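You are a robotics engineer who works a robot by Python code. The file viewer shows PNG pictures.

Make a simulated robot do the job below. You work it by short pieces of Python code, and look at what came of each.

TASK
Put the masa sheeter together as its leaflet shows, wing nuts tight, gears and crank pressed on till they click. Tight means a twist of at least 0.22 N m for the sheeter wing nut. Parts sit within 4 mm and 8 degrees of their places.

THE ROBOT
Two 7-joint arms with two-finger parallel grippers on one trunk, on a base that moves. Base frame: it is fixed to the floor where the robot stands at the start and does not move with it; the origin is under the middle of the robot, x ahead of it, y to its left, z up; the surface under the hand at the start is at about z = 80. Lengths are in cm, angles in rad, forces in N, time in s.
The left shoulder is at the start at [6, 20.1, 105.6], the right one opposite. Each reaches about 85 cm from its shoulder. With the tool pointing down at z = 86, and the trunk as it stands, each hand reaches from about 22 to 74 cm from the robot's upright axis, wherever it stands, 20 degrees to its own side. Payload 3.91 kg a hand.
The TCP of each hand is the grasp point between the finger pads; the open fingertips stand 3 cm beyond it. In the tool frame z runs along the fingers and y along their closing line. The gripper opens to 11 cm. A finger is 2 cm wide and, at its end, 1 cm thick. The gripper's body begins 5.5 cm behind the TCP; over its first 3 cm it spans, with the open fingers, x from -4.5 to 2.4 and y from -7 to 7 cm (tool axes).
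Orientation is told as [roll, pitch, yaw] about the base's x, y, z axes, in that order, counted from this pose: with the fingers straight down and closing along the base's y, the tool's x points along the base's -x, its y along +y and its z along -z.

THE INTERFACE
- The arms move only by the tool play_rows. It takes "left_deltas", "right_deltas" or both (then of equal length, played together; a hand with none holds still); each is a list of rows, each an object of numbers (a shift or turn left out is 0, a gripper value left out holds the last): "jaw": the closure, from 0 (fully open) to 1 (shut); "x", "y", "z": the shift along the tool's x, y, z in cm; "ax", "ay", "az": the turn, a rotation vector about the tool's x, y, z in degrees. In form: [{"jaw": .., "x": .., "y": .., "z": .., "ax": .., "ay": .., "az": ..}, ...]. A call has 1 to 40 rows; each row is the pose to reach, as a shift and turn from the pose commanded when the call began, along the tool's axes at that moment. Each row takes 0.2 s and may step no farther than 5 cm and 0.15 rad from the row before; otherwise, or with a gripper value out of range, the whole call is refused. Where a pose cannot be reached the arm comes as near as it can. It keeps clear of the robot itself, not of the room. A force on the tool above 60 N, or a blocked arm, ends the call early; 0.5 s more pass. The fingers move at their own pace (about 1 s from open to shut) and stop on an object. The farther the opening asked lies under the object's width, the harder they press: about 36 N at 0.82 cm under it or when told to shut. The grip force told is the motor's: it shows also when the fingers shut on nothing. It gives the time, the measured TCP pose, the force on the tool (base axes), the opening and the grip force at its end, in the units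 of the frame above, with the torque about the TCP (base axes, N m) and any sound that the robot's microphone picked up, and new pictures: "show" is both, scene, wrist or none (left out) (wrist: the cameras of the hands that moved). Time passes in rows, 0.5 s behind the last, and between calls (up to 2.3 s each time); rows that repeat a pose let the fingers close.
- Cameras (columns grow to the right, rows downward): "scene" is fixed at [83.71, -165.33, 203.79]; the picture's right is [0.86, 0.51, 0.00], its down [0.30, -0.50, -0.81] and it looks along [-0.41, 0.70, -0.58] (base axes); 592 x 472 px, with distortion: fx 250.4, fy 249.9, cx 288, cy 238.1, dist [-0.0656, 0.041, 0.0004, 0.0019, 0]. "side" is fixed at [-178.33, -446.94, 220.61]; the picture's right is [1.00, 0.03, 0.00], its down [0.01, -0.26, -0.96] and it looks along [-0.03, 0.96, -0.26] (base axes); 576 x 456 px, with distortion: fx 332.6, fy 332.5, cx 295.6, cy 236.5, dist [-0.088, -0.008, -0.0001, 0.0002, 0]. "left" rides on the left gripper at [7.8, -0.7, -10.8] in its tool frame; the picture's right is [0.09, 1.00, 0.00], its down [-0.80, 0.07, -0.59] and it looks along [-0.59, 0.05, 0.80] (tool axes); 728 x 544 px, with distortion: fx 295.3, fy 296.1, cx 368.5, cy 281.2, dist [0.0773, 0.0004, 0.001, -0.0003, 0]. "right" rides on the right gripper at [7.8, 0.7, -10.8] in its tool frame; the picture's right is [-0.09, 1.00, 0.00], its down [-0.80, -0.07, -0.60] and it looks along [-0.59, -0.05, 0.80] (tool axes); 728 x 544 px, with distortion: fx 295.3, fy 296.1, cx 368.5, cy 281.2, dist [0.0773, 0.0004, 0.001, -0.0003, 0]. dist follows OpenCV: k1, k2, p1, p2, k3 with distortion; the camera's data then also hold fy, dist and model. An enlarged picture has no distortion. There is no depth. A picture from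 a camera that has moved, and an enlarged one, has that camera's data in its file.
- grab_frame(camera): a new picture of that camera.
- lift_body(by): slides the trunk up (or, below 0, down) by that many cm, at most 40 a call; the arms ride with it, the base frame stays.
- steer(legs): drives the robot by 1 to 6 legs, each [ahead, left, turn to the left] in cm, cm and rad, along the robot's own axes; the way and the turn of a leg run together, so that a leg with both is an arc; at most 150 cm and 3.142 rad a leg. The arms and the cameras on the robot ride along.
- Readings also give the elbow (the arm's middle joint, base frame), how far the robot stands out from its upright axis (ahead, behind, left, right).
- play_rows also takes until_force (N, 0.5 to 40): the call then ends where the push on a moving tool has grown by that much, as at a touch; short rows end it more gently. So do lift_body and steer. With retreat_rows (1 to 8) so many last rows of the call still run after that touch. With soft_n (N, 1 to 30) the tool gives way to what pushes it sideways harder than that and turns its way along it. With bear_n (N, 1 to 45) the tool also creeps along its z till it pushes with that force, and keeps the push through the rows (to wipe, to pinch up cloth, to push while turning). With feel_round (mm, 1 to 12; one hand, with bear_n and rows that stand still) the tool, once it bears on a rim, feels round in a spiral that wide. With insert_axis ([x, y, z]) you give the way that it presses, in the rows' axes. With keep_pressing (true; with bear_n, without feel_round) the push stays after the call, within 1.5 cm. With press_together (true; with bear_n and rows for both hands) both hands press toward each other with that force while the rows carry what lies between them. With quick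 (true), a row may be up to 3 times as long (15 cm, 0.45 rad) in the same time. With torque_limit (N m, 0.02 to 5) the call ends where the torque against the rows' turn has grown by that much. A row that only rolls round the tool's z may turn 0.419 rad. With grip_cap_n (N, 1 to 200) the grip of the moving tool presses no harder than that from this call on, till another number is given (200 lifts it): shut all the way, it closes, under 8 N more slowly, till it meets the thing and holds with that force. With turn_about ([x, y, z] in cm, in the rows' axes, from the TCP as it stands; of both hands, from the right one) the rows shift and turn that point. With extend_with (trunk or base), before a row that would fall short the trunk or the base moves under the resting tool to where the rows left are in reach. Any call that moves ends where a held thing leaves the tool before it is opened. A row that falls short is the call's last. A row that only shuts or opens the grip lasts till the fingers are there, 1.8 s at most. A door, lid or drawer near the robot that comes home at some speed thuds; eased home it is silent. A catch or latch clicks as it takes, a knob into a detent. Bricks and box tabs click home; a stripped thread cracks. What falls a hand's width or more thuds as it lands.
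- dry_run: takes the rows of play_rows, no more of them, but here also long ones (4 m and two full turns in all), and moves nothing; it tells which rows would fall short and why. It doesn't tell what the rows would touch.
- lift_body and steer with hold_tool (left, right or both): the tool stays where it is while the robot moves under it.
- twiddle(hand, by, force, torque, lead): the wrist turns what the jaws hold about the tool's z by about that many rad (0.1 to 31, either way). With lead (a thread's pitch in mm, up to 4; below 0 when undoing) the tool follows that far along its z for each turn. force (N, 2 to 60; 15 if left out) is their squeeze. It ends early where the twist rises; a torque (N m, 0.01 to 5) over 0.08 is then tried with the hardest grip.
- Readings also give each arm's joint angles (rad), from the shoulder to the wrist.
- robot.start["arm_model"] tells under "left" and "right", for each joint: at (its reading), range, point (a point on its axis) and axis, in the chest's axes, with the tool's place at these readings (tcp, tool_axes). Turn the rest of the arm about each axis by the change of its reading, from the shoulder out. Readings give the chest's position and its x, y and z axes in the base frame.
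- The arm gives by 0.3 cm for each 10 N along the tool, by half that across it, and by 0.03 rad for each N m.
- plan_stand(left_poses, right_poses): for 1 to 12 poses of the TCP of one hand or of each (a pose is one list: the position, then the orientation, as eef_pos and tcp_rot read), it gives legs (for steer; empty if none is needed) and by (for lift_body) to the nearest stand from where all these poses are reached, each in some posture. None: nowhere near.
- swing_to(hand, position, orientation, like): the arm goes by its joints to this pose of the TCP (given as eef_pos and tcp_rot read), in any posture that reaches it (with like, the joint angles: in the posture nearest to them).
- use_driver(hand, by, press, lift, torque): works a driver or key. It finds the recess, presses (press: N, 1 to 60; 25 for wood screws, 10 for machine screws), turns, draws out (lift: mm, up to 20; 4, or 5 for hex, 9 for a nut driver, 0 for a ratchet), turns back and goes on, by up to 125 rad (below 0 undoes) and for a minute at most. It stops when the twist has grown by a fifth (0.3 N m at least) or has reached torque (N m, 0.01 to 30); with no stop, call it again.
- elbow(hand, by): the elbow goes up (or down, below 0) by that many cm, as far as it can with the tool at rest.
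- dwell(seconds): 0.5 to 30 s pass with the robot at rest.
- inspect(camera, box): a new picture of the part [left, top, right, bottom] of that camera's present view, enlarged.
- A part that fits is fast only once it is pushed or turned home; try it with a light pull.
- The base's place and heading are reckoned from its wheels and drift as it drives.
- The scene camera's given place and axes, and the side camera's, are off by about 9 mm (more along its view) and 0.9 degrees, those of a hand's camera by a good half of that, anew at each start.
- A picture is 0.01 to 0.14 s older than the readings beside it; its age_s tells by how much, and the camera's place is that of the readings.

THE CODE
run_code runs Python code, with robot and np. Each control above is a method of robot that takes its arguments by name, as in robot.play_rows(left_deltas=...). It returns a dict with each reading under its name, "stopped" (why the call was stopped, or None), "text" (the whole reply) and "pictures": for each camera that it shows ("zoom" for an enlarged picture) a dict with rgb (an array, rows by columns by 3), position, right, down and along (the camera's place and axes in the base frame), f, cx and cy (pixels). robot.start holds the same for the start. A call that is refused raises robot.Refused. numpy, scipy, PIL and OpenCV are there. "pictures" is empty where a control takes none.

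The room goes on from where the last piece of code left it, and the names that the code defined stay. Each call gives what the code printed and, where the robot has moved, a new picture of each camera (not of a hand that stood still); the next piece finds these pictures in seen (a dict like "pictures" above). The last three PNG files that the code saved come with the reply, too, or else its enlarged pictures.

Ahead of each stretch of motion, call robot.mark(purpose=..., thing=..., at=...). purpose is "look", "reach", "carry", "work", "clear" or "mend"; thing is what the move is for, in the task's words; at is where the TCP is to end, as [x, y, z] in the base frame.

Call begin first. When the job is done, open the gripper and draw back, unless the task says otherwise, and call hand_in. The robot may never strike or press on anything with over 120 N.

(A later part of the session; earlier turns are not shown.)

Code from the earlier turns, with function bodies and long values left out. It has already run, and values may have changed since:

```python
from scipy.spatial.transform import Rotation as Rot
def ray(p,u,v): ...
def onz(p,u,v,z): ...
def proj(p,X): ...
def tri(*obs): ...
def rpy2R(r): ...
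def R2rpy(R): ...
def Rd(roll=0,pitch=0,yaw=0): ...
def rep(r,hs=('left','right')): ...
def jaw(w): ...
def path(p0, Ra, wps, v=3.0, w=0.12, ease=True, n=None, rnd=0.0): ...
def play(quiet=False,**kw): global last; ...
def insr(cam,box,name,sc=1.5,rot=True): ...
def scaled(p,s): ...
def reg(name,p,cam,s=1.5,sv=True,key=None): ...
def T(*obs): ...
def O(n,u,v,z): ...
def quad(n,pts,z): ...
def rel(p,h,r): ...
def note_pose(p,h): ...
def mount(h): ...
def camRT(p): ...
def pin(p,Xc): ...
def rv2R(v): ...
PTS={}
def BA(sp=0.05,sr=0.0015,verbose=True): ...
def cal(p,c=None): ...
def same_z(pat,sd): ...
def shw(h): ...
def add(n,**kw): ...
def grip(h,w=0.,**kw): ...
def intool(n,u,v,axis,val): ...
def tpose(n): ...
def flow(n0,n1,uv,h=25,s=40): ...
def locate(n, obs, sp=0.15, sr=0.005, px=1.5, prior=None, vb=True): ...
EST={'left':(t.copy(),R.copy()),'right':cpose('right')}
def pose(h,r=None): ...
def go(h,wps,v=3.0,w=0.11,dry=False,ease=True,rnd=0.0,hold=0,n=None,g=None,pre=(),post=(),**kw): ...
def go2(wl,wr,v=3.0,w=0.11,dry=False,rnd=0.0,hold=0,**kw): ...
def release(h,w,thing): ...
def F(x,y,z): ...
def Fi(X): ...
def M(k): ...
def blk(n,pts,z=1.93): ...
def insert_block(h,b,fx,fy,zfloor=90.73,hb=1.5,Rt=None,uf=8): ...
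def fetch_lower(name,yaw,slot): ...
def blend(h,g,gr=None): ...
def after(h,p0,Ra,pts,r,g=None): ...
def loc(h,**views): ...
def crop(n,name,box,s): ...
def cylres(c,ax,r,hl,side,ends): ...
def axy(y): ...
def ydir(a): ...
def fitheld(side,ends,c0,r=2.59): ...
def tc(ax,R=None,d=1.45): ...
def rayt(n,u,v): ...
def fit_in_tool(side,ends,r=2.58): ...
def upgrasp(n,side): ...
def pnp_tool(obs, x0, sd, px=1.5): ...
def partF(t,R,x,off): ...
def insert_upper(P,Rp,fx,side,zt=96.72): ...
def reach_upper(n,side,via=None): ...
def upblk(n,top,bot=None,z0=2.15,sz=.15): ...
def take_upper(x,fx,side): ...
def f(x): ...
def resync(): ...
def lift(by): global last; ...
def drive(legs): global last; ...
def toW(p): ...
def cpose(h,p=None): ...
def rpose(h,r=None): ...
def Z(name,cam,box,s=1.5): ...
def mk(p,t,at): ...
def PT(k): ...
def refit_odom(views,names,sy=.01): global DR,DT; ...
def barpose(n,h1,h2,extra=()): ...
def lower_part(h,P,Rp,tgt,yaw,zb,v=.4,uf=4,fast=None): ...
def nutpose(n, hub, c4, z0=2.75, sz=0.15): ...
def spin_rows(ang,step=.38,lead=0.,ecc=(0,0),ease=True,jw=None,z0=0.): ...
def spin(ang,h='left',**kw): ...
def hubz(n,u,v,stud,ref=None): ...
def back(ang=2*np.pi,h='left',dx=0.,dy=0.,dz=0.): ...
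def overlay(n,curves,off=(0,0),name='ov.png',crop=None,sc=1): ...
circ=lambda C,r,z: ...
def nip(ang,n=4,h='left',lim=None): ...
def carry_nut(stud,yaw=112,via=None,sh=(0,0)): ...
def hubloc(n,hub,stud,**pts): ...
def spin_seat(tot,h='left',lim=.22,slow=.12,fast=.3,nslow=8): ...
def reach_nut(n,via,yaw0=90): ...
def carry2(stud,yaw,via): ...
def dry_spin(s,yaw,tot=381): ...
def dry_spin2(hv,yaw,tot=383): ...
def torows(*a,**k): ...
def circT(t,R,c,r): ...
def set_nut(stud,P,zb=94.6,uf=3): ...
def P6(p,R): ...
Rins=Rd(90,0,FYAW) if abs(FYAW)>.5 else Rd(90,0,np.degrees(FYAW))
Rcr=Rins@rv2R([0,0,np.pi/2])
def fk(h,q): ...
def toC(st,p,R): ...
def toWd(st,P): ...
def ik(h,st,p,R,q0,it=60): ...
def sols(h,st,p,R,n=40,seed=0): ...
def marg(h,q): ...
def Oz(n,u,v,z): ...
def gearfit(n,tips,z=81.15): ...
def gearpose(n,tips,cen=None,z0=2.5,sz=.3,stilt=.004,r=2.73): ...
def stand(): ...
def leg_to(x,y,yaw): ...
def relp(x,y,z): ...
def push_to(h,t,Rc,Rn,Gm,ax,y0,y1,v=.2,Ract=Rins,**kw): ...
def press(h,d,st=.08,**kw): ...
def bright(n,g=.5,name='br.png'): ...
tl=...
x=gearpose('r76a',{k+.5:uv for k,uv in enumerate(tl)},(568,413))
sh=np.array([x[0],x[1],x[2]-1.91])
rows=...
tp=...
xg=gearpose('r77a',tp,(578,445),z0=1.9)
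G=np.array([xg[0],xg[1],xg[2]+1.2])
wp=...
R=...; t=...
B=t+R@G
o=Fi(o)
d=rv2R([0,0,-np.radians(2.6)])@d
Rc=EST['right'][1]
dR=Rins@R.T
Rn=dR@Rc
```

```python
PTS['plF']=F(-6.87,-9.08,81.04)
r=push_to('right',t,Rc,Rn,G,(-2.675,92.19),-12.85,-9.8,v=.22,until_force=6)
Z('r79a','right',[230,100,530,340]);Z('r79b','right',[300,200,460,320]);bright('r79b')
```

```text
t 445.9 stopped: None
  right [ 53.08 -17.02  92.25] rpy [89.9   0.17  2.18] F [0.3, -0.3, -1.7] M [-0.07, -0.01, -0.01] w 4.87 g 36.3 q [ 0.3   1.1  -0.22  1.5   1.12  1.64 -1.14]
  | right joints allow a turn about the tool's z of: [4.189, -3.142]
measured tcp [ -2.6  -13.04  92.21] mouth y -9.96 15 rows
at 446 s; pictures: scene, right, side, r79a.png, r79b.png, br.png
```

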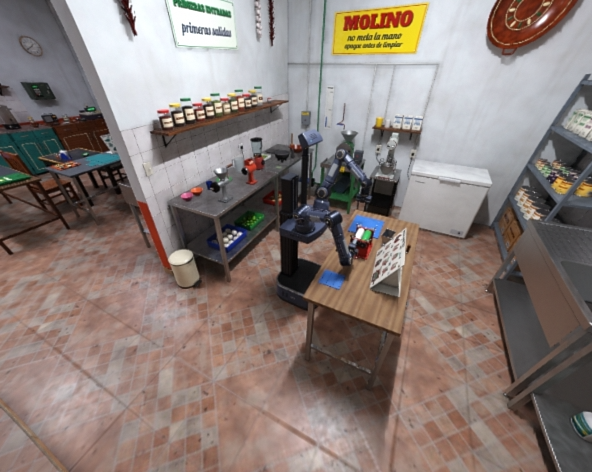

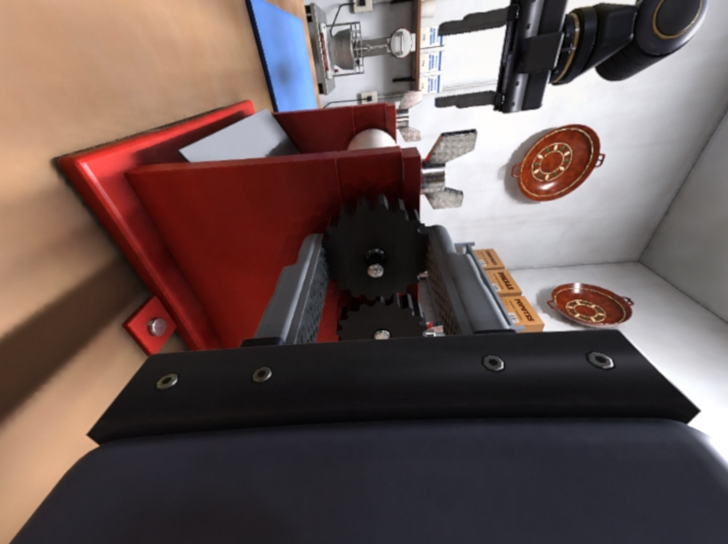

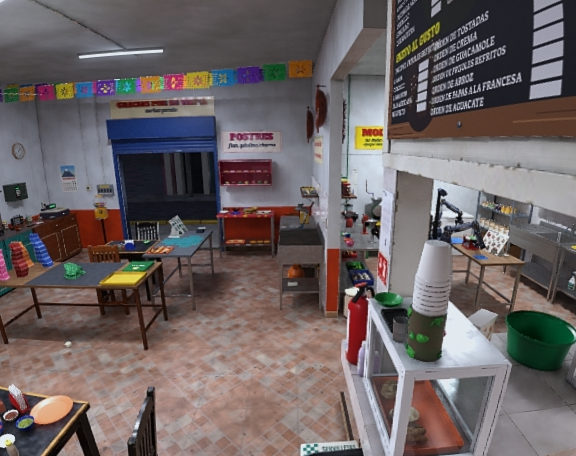

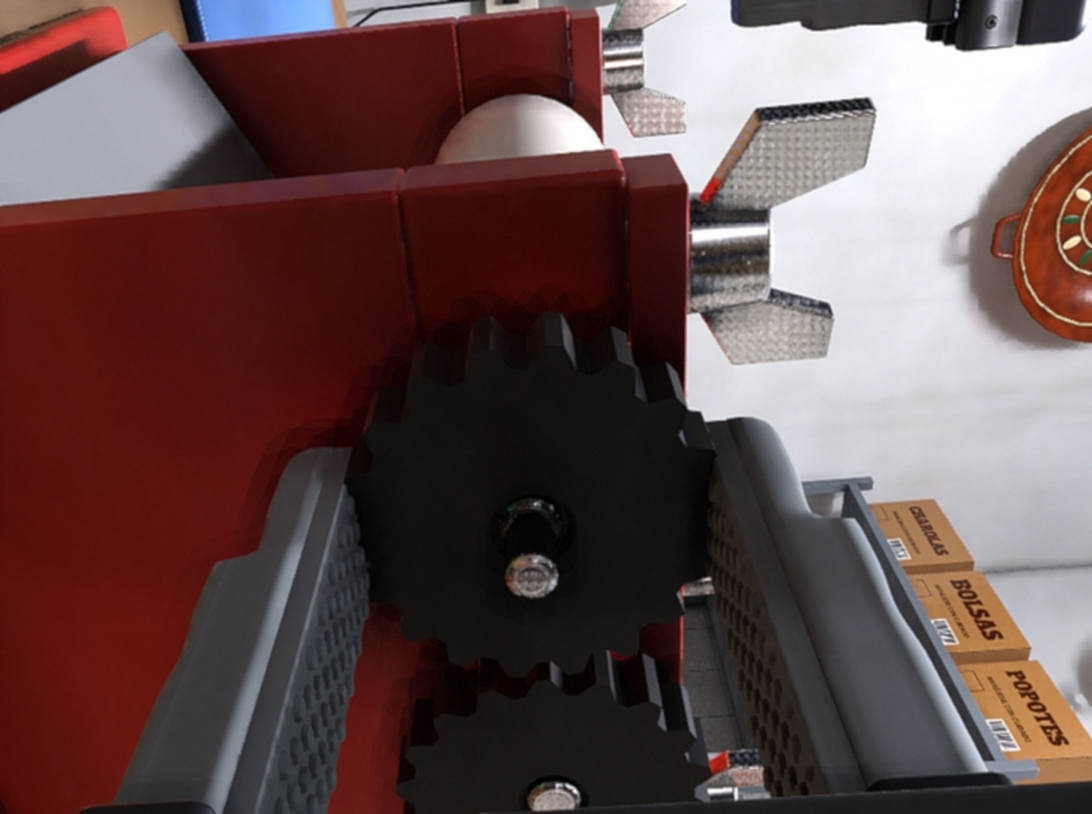

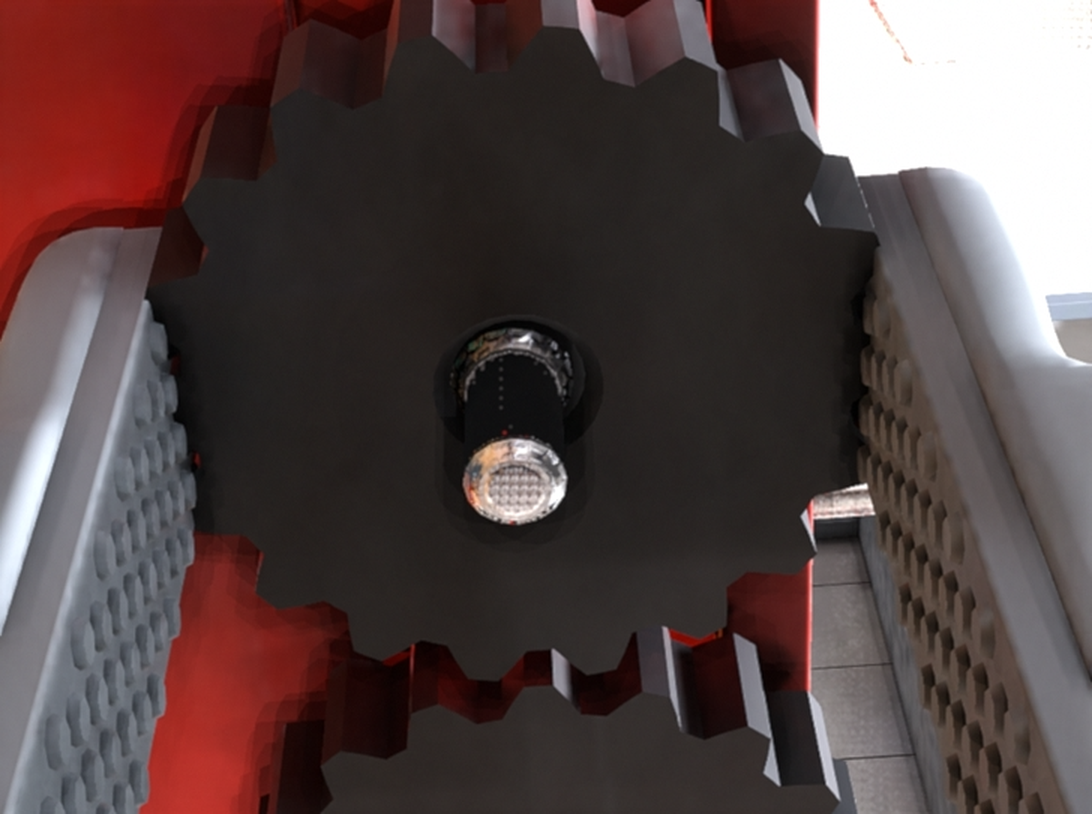

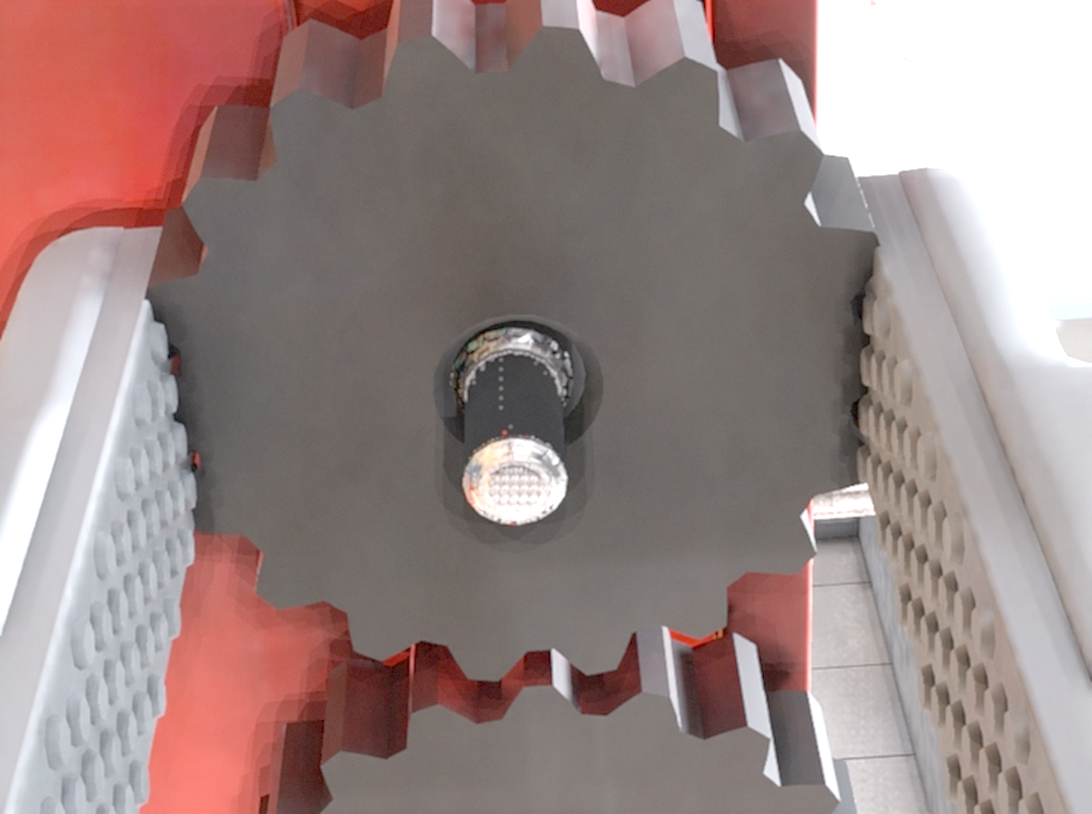

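```python
mk('work','gear',F(-2.68,-12.7,92.2))
r=press('right',1.0,until_force=22)
Z('r80b','right',[300,200,460,320])
```

```text
t 448.7 stopped: None
  right [ 53.06 -16.71  92.27] rpy [90.07  0.29  2.18] F [0.6, -13.5, -2.9] M [0.08, 0.01, 0.06] w 4.87 g 35.1 q [ 0.3   1.1  -0.22  1.5   1.12  1.63 -1.14]
  | right joints allow a turn about the tool's z of: [4.189, -3.142]
  | heard: snap
tcp [ -2.59 -12.71  92.24]
at 449 s; pictures: scene, right, side, r80b.png
```

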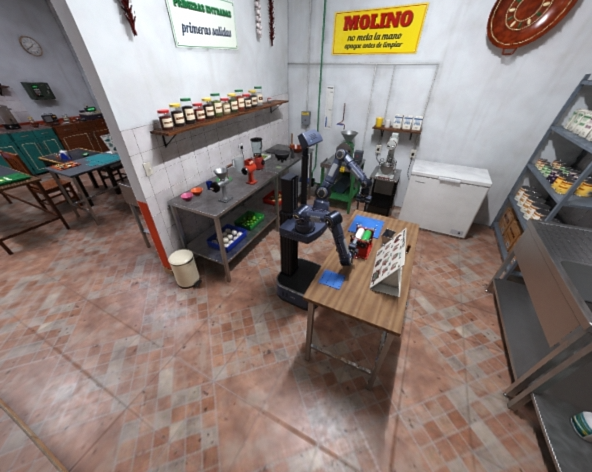

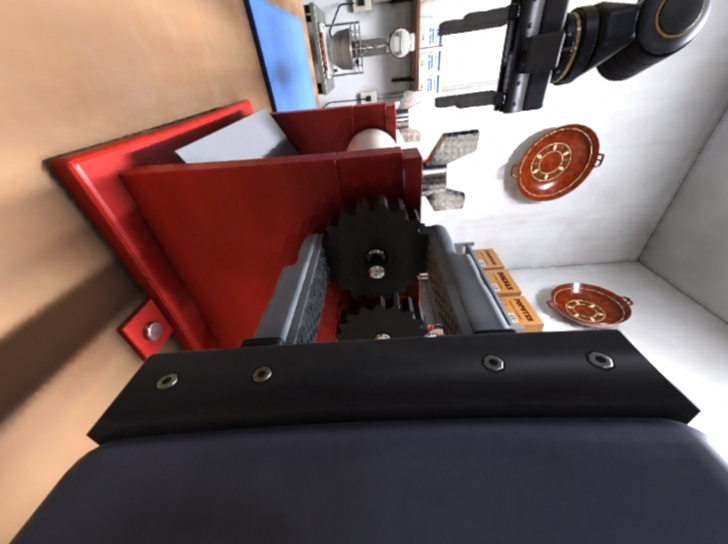

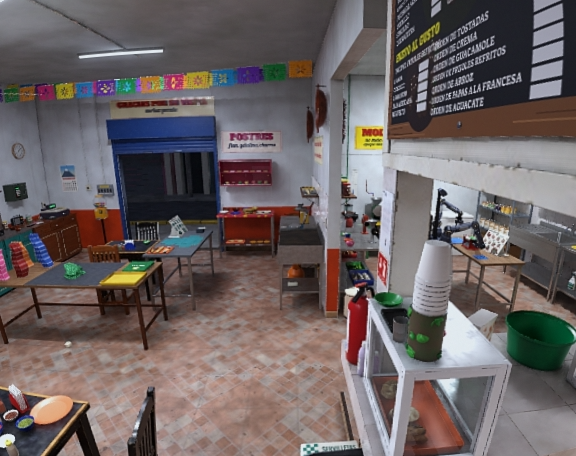

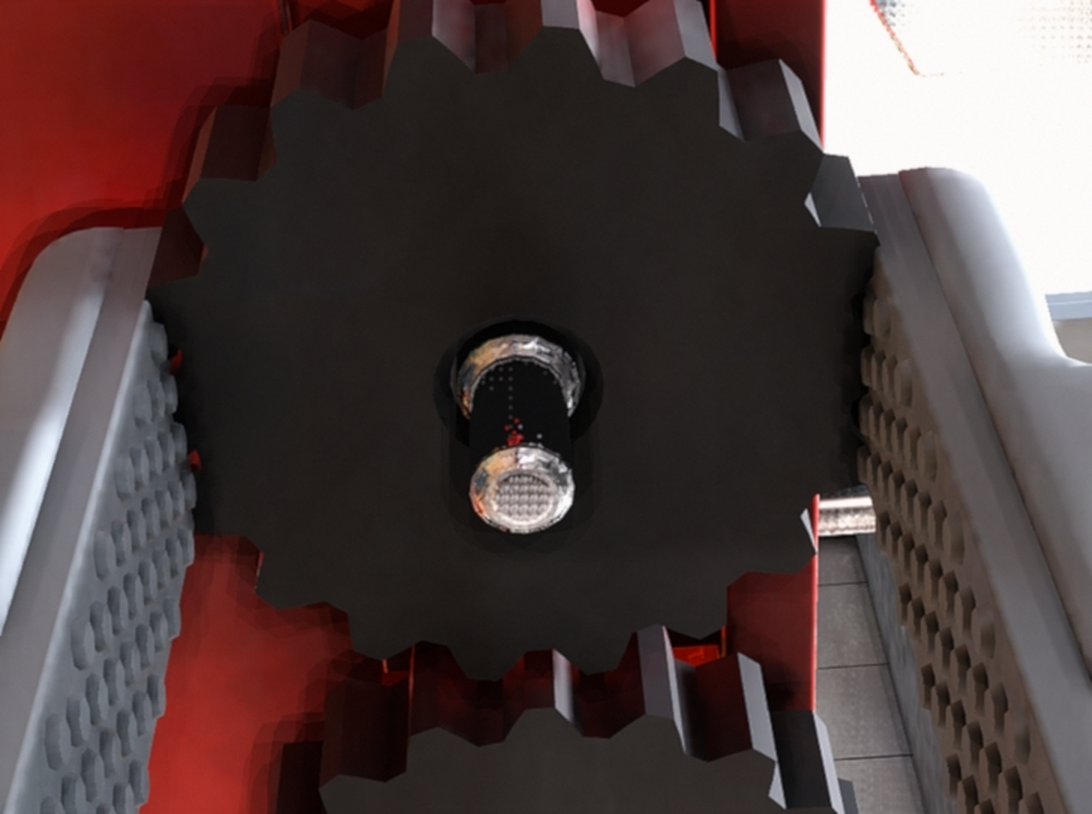

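```python
r=press('right',-1.1,st=.25)
Z('r81b','right',[300,200,460,320]);Z('r81a','right',[230,100,530,340]);Z('r81c','right',[40,100,300,340])
```

```text
t 450.1 stopped: None
  right [ 53.01 -16.9   92.25] rpy [89.95  0.29  2.29] F [-0.5, 0.9, -1.7] M [0.02, 0.01, -0.04] w 4.87 g 35.4 q [ 0.31  1.1  -0.22  1.49  1.11  1.64 -1.14]
  | right joints allow a turn about the tool's z of: [4.189, -3.142]
tcp [ -2.6  -12.96  92.25]
at 450 s; pictures: scene, right, side, r81b.png, r81a.png, r81c.png
```

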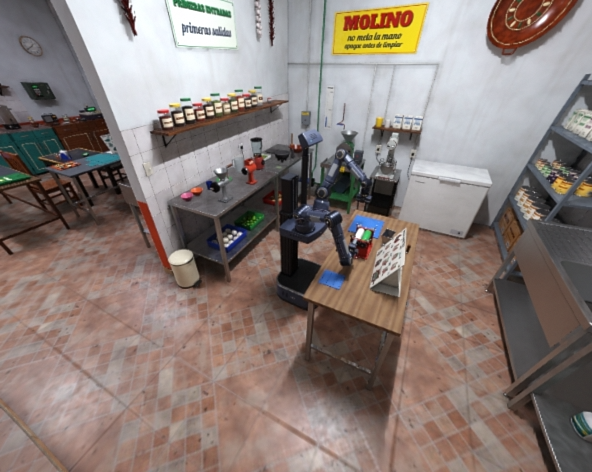

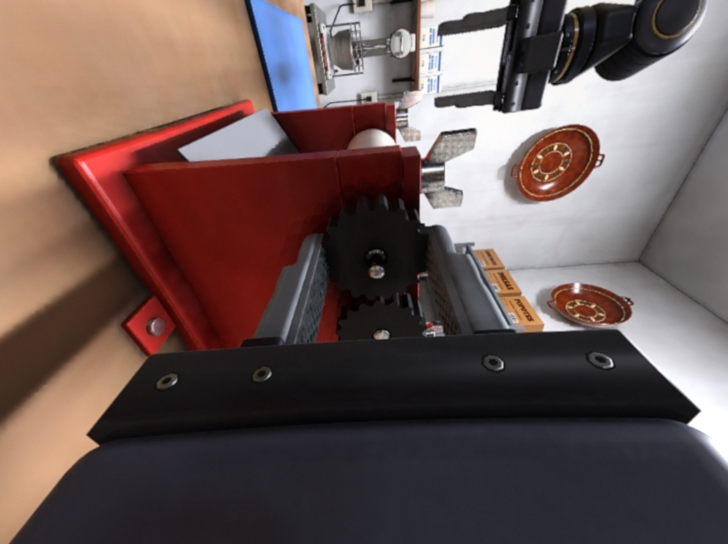

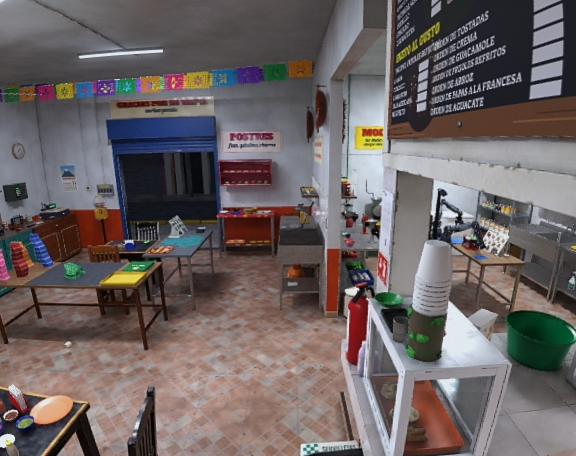

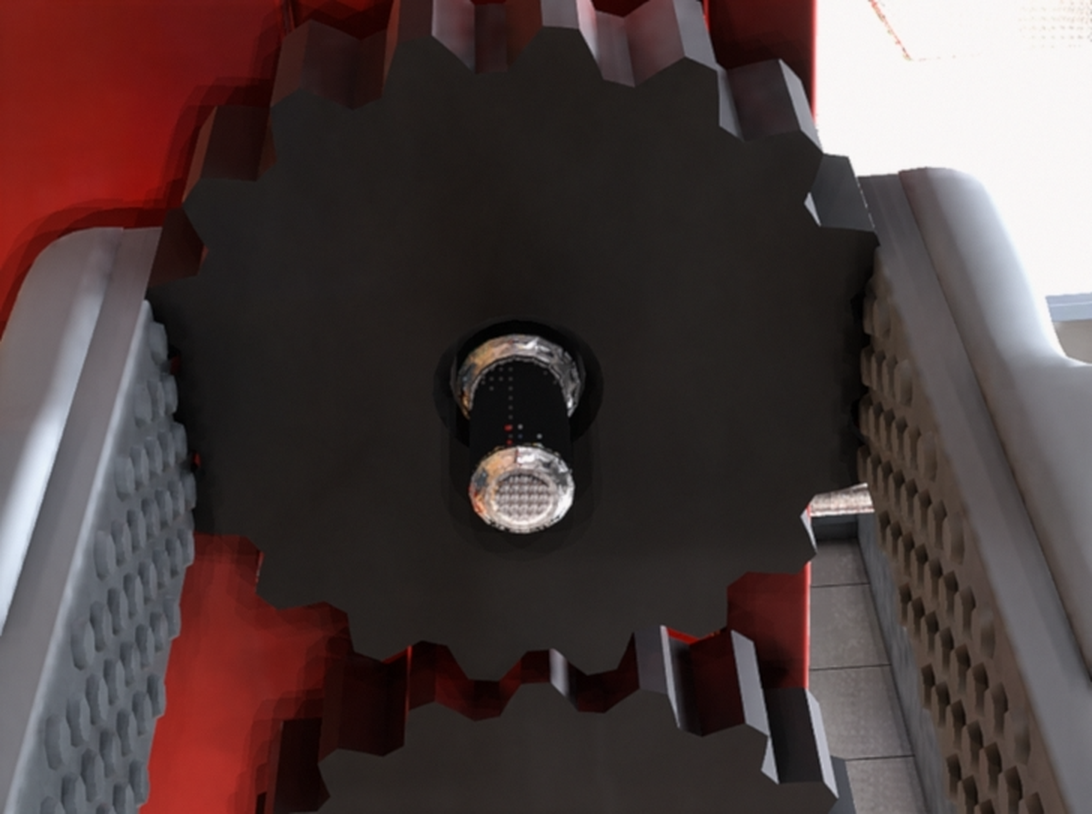

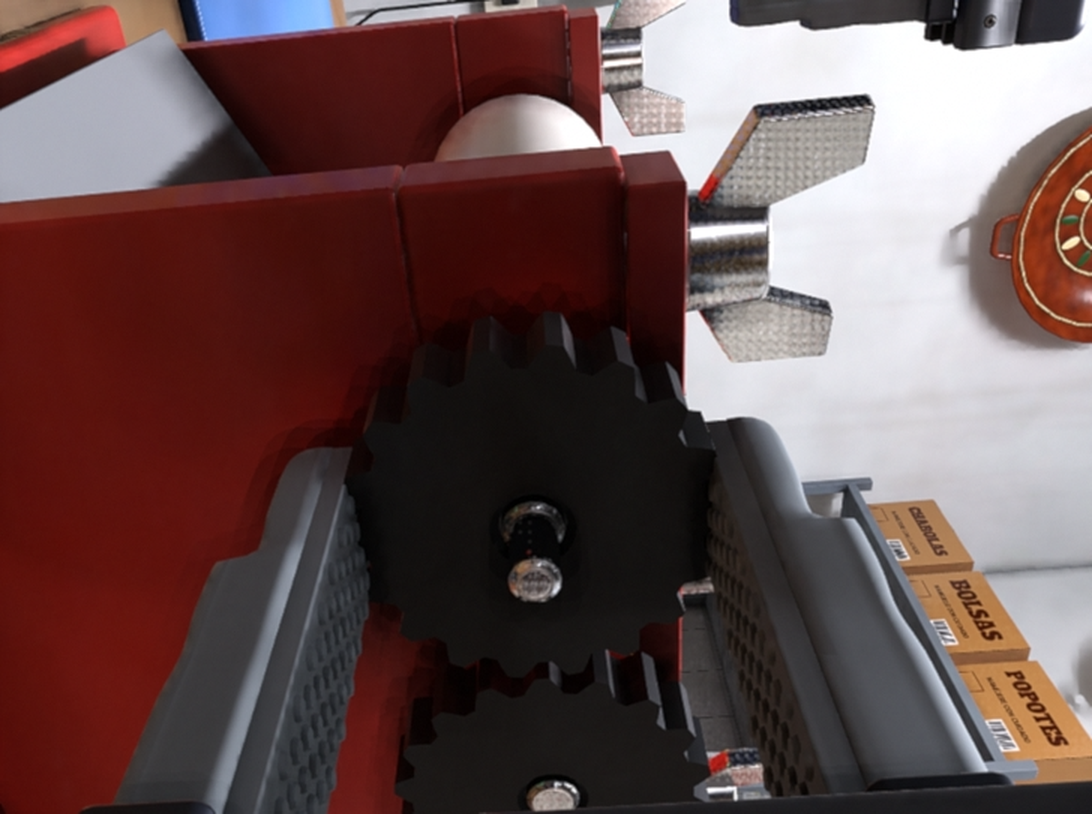

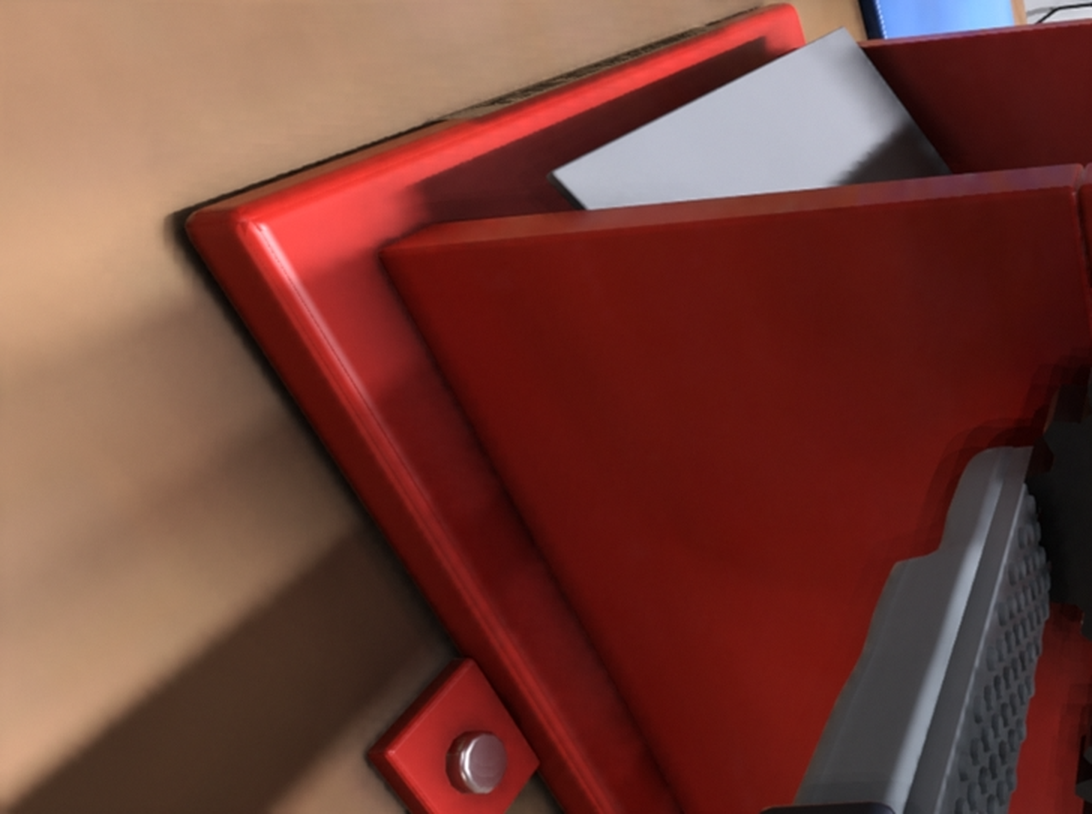

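```python
t,R=loc('right',r81a=dict(bRFo=(686,181),bRFi=(669,152),bLFo=(598,9)),r81c=dict(boltR=(484,763),plF=(380,252)));print('front gear inner face',Fi(t+R@G))
def onx(n,u,v,x):
    o,d=ray(cal(n),u,v);o=Fi(o);d=rv2R([0,0,-np.radians(2.6)])@d;return o+d*(x-o[0])/d[0]
print('front tip',onx('r81a',536,582,-2.675),'rear tip',onx('r81a',553,796,2.75))
Rck=Rd(0,0,-94.9)
for st in [(17,12,30,109.6),(18,10,27,109.6),(19,9,24,109.6),(20,8,22,109.6),(16,12,32,109.6)]:
    out=[]
    for h,p,R_ in [('right',[89.46,17.64,83.1],Rck),('right',F(-2.68,-13.9,92.2),Rcr),('right',F(-2.68,-19,92.2),Rcr),('left',[71.75,17.95,87],Rd(0,0,-97.6)),('left',F(0,0,102),Rd(0,0,-87.4))]:
        S=sols(h,st,p,R_,n=25);S.sort(key=lambda q:-marg(h,q))
        out.append((round(marg(h,S[0]),2),S[0].round(1).tolist(),toWd(st,fk(h,S[0])[2][3]).round(0).tolist()) if S else None)
    print(st);[print('   ',o) for o in out]
```

```text
corr [-0.06  0.17  0.07] [-0.33 -0.16  0.18] res px [-0.   0.8  0.6 -1.2 -1.2  0.2  0.3 -0.3 -0.1  0.2] 
 tool [ 53.38 -16.99  92.27] [89.64  0.1   2.7 ]
 in frame [ -2.62 -12.82  92.27]
front gear inner face [-2.65 -9.74 92.26]
front tip [ -2.68 -12.27  92.29] rear tip [  2.75 -10.94  92.23]
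(17, 12, 30, 109.6)
    (np.float64(0.67), [0.4, 1.3, 0.6, 0.7, -1.0, 1.3, 2.3], [66.0, -0.0, 113.0])
    (np.float64(0.12), [1.5, 0.9, -0.1, 1.6, 0.6, 1.9, 0.1], [50.0, -29.0, 122.0])
    (np.float64(0.15), [2.1, 1.1, 0.9, 1.4, 0.1, 1.8, 0.8], [33.0, -36.0, 114.0])
    (np.float64(0.53), [-0.8, 1.5, -0.2, 0.7, -0.1, 1.2, -1.4], [44.0, 26.0, 119.0])
    (np.float64(0.67), [-1.1, 1.2, 0.3, 0.9, -0.4, 1.3, -0.7], [36.0, 19.0, 130.0])
(18, 10, 27, 109.6)
    (np.float64(0.6), [0.3, 1.4, 0.6, 0.6, -1.0, 1.3, 2.3], [66.0, -1.0, 112.0])
    (np.float64(0.21), [1.4, 0.8, -0.0, 1.7, 0.5, 1.8, 0.2], [49.0, -32.0, 122.0])
    (np.float64(0.16), [2.1, 1.1, 1.0, 1.5, 0.1, 1.8, 0.8], [32.0, -39.0, 114.0])
    (np.float64(0.64), [-0.7, 1.4, -0.2, 0.9, -0.1, 1.1, -1.4], [45.0, 25.0, 122.0])
    (np.float64(0.74), [-1.0, 1.2, 0.3, 1.1, -0.4, 1.3, -0.6], [37.0, 19.0, 132.0])
(19, 9, 24, 109.6)
    (np.float64(0.54), [-0.1, 1.4, -0.5, 0.6, 0.2, 1.2, 2.0], [62.0, 8.0, 116.0])
    (np.float64(0.27), [1.4, 0.8, 0.0, 1.7, 0.5, 1.7, 0.2], [49.0, -34.0, 123.0])
    (np.float64(0.19), [2.1, 1.1, 1.0, 1.6, 0.0, 1.7, 0.8], [32.0, -41.0, 113.0])
    (np.float64(0.72), [-0.7, 1.3, -0.2, 1.0, -0.1, 1.0, -1.4], [46.0, 25.0, 124.0])
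    (np.float64(0.78), [-1.0, 1.1, 0.3, 1.2, -0.4, 1.2, -0.6], [38.0, 20.0, 133.0])
(20, 8, 22, 109.6)
    (np.float64(0.52), [0.1, 1.4, 0.4, 0.6, 2.3, -1.3, -0.8], [66.0, -0.0, 113.0])
    (np.float64(0.33), [1.4, 0.8, 0.0, 1.8, 0.5, 1.7, 0.2], [49.0, -35.0, 123.0])
    (np.float64(0.21), [2.0, 1.2, 1.0, 1.6, 0.0, 1.7, 0.8], [31.0, -42.0, 113.0])
    (np.float64(0.79), [-0.7, 1.3, -0.2, 1.1, -0.1, 0.9, -1.4], [47.0, 25.0, 126.0])
    (np.float64(0.82), [-1.0, 1.0, 0.3, 1.3, -0.4, 1.2, -0.5], [39.0, 20.0, 134.0])
(16, 12, 32, 109.6)
    (np.float64(0.64), [-0.0, 1.4, -1.0, 0.7, 0.7, 1.2, 1.8], [61.0, 14.0, 115.0])
    (np.float64(0.1), [2.2, 1.1, 0.9, 1.6, 0.1, 1.7, 0.8], [33.0, -35.0, 115.0])
    (np.float64(0.13), [2.1, 1.1, 0.9, 1.4, 0.1, 1.9, 0.8], [34.0, -35.0, 114.0])
    (np.float64(0.44), [-0.8, 1.6, -0.1, 0.5, -0.1, 1.3, -1.5], [43.0, 25.0, 116.0])
    (np.float64(0.63), [-1.1, 1.3, 0.3, 0.9, -0.4, 1.4, -0.7], [35.0, 19.0, 129.0])
at 450 s; pictures: none, as the robot has not moved
```

```python
print('leaflet corners',O('l65a',511,780,80),O('l69a',795,698,80),O('l69a',362,705,80))
def virt(stn,p,R_):
    s0=stand();pc,Rc=toC((stn[0],stn[1],stn[2],0),p,R_);return toWd((s0[0],s0[1],s0[2],0),pc),rv2R([0,0,np.radians(s0[2])])@Rc
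def dry_seq(h,seq):
    t,R=EST[h];d=robot.dry_run(**{h+'_deltas':torows(t,R,[(np.array(p,float),R_,None) for p,R_ in seq])});print(len(seq),d['text'][:420]);return d
def dens(p0,R0,wps,v=12,w=.45): return [(p,R_) for p,R_,_ in path(p0,R0,wps,v,w,False)]
resync();t,R=EST['right'];hd=stand()[2]
pre=[(t+R@[0,0,-5],R),(relp(42,-28,104.5),Rd(0,0,hd-60))]
CK=np.array([89.46,17.64,83.1])
for stn in [(21.5,8,21),(20,9,23),(22.5,7,20)]:
    w2=[([76,14,101],Rd(0,0,-75)),(CK+[-1,0,11],Rck),(CK,Rck),(CK+[-1,0,12],Rck),([72,10,104],Rd(0,0,-90)),([58,-18,105],Rd(45,0,0)@Rd(0,0,-88)@Rd(0,0,0).T@Rd(0,0,0)),(F(-2.68,-21,94),Rcr),(F(-2.68,-19,92.2),Rcr),(F(-2.68,-13.5,92.2),Rcr)]
    w2[5]=([57,-21,104],rv2R([np.radians(45),0,0])@Rd(0,0,-88))
    seq=dens(t,R,pre+[virt(stn,*w) for w in w2]);print(stn,end=' ');dry_seq('right',seq)
```

```text
leaflet corners [87.32  1.4  80.  ] [87.33  1.46 80.  ] [68.22 -0.98 80.  ]
(21.5, 8, 21) 17 every row is in reach
(20, 9, 23) 17 every row is in reach
(22.5, 7, 20) 17 every row is in reach
at 450 s; pictures: scene, side
```

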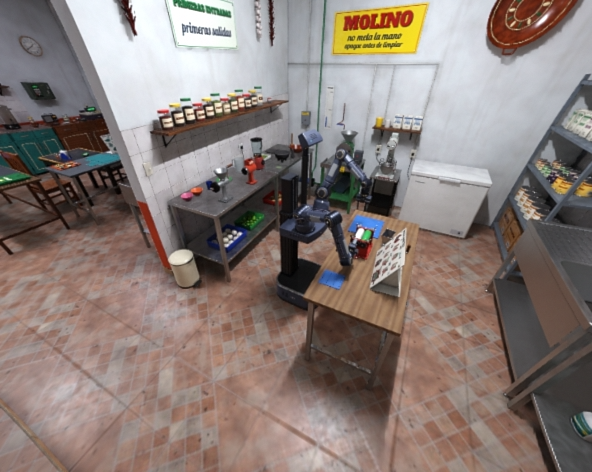

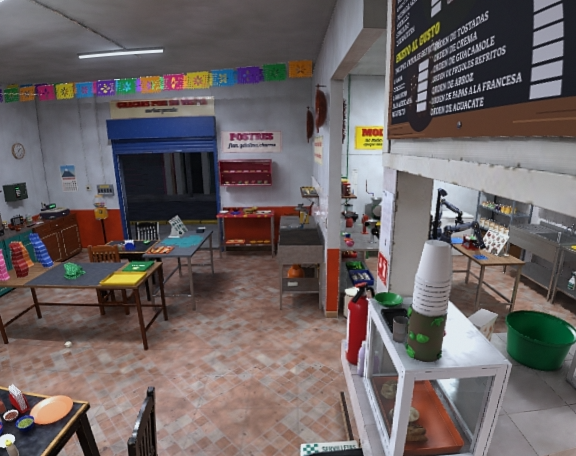

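```python
mk('clear','gear',relp(42,-28,104.5));r=grip('right',6.6,quiet=True);resync();t,R=EST['right']
Z('r82a','right',[230,100,530,340])
wp=[(t+R@[0,0,-4.5],R),(relp(42,-28,104.5),Rd(0,0,hd-60),4.2)]
d=go('right',wp,v=3.,w=.135,rnd=.8,dry=True);assert 'every row' in d['text']
wp=[(t+R@[0,0,-4.5],R,6.6),(relp(42,-28,104.5),Rd(0,0,hd-60),4.2)]
r=go('right',wp,v=3.,w=.135,rnd=.8)
mk('reach','crank',CK)
r=drive([leg_to(21.5,8,21)]);print(stand(),EST['right'][0])
Z('r83a','right',[430,100,728,340]);Z('l83a','left',[200,100,560,340])
```

```text
18 every row is in reach
t 455.1 stopped: None
  right [ 47.88 -30.01 104.61] rpy [ -0.06   0.23 -60.45] F [-0.6, 0.0, -0.3] M [0.0, 0.0, -0.03] w 4.22 g 0.1 q [-0.85  0.54 -1.23  1.82  0.2   1.02  0.65]
  | right joints allow a turn about the tool's z of: [3.142, -4.189]
  est [ 48.29 -30.27 104.52] [ -0.03   0.1  -60.33]
t 456.9 stopped: None
  left [ 50.49  42.82 103.94] rpy [ -0.06   0.11 -68.81] F [0.1, 0.0, -0.3] M [-0.01, 0.0, 0.04] w 5.96 g 0.0 q [ 0.02  0.26  0.15  1.93 -0.45  1.04 -1.2 ]
  right [ 70.46  -3.12 104.49] rpy [  0.     0.23 -39.13] F [-0.3, -0.1, 0.8] M [-0.02, 0.0, 0.0] w 4.22 g 0.0 q [-0.85  0.54 -1.23  1.82  0.2   1.02  0.65]
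[20.85, 8.07, 0.371] [21.13, 8.19, 109.7] [48.3, 28.7, 38.4, 33.1]
(np.float64(21.404992480011504), np.float64(7.973921162898938), np.float64(21.340394082744872), 109.7) [ 70.72  -3.27 104.43]
at 457 s; pictures: scene, right, left, side, r82a.png, r83a.png, l83a.png
```

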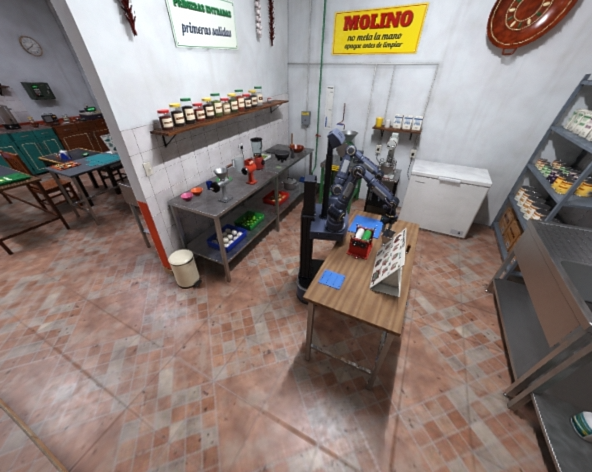

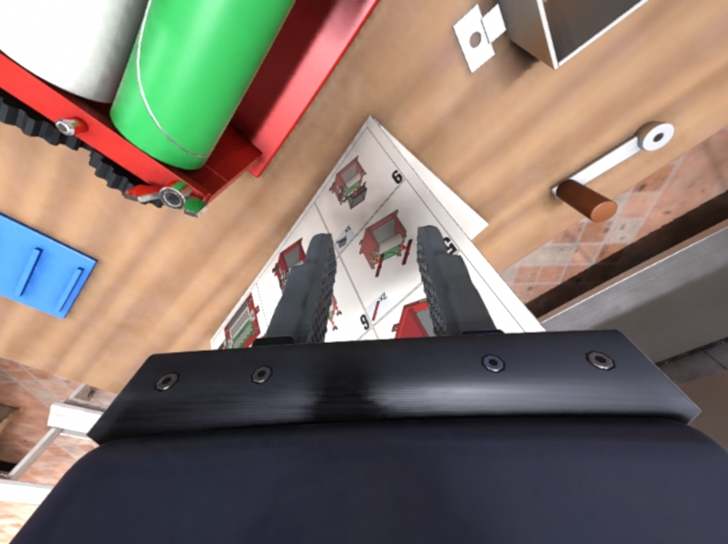

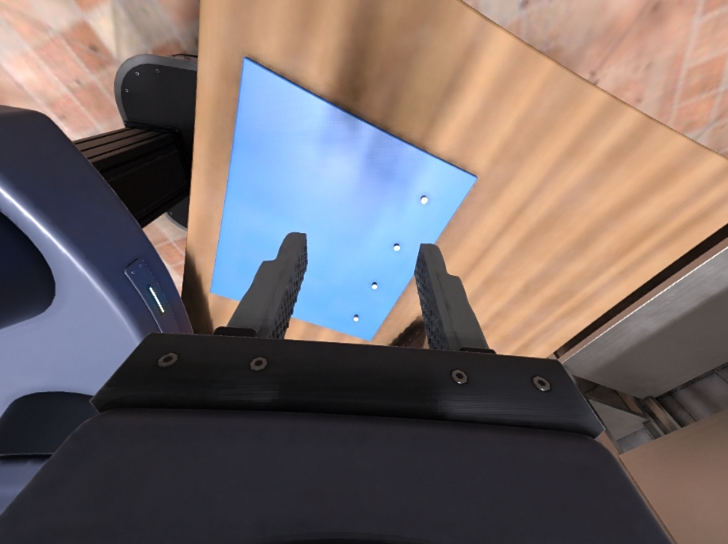

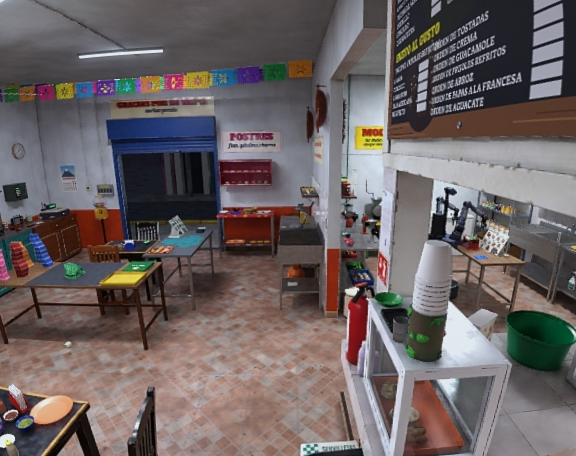

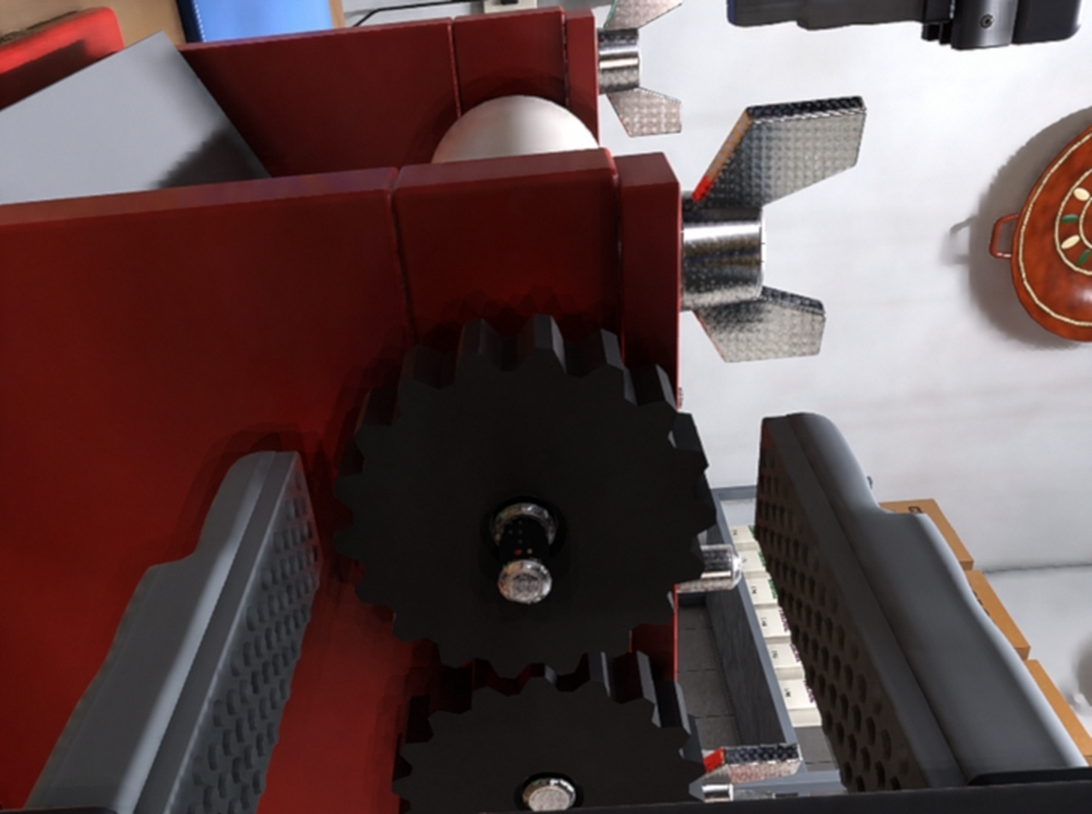

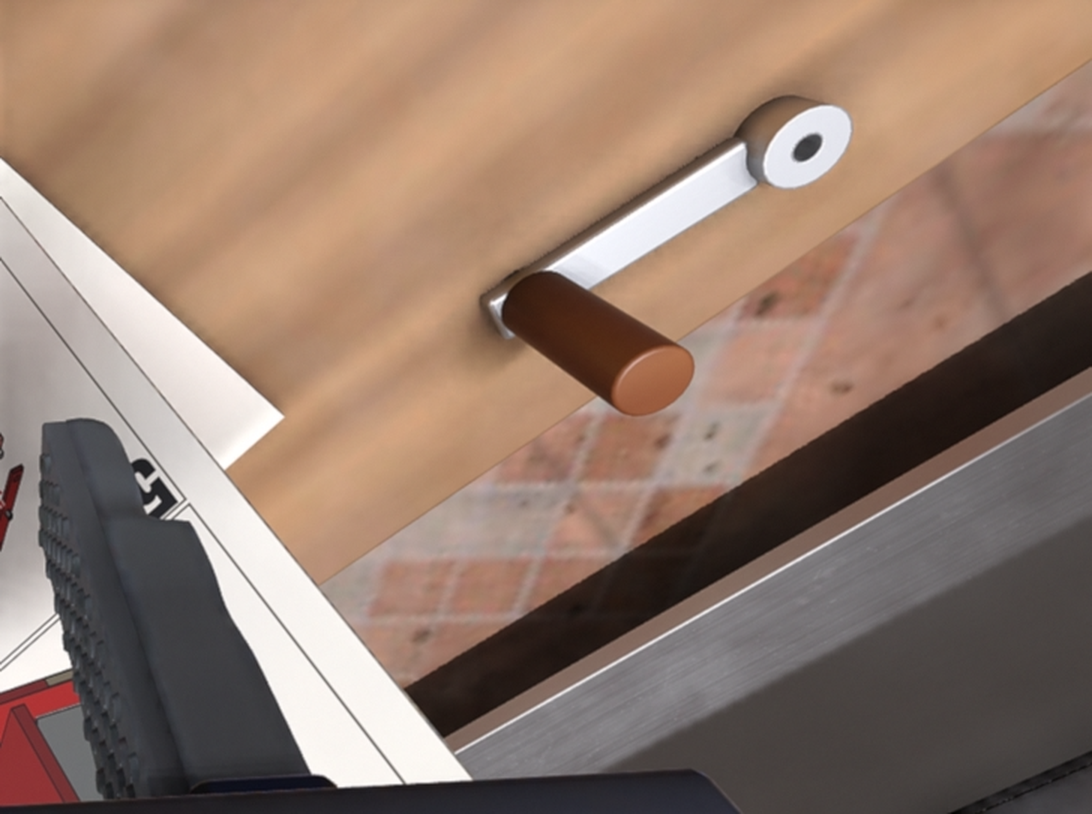

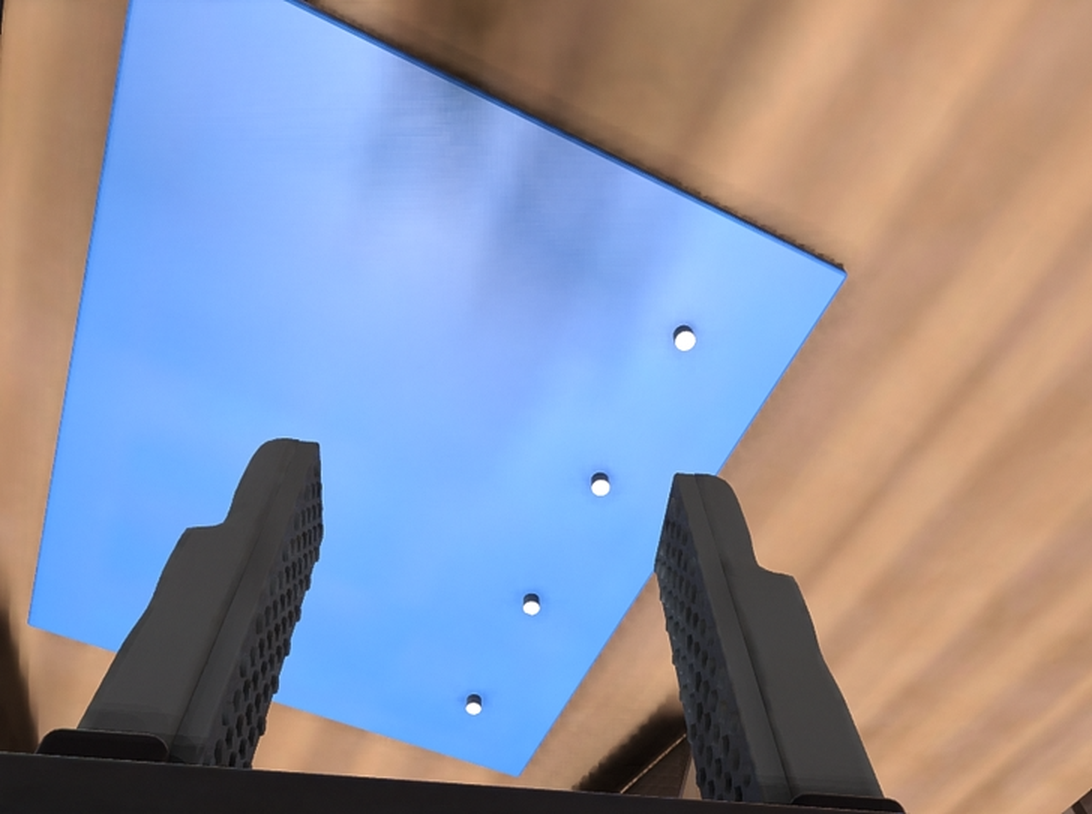

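```python
Z('r83b','right',[400,0,640,150]);Z('r83c','right',[20,80,280,260])
```

```text
at 457 s; pictures: r83b.png, r83c.png
```

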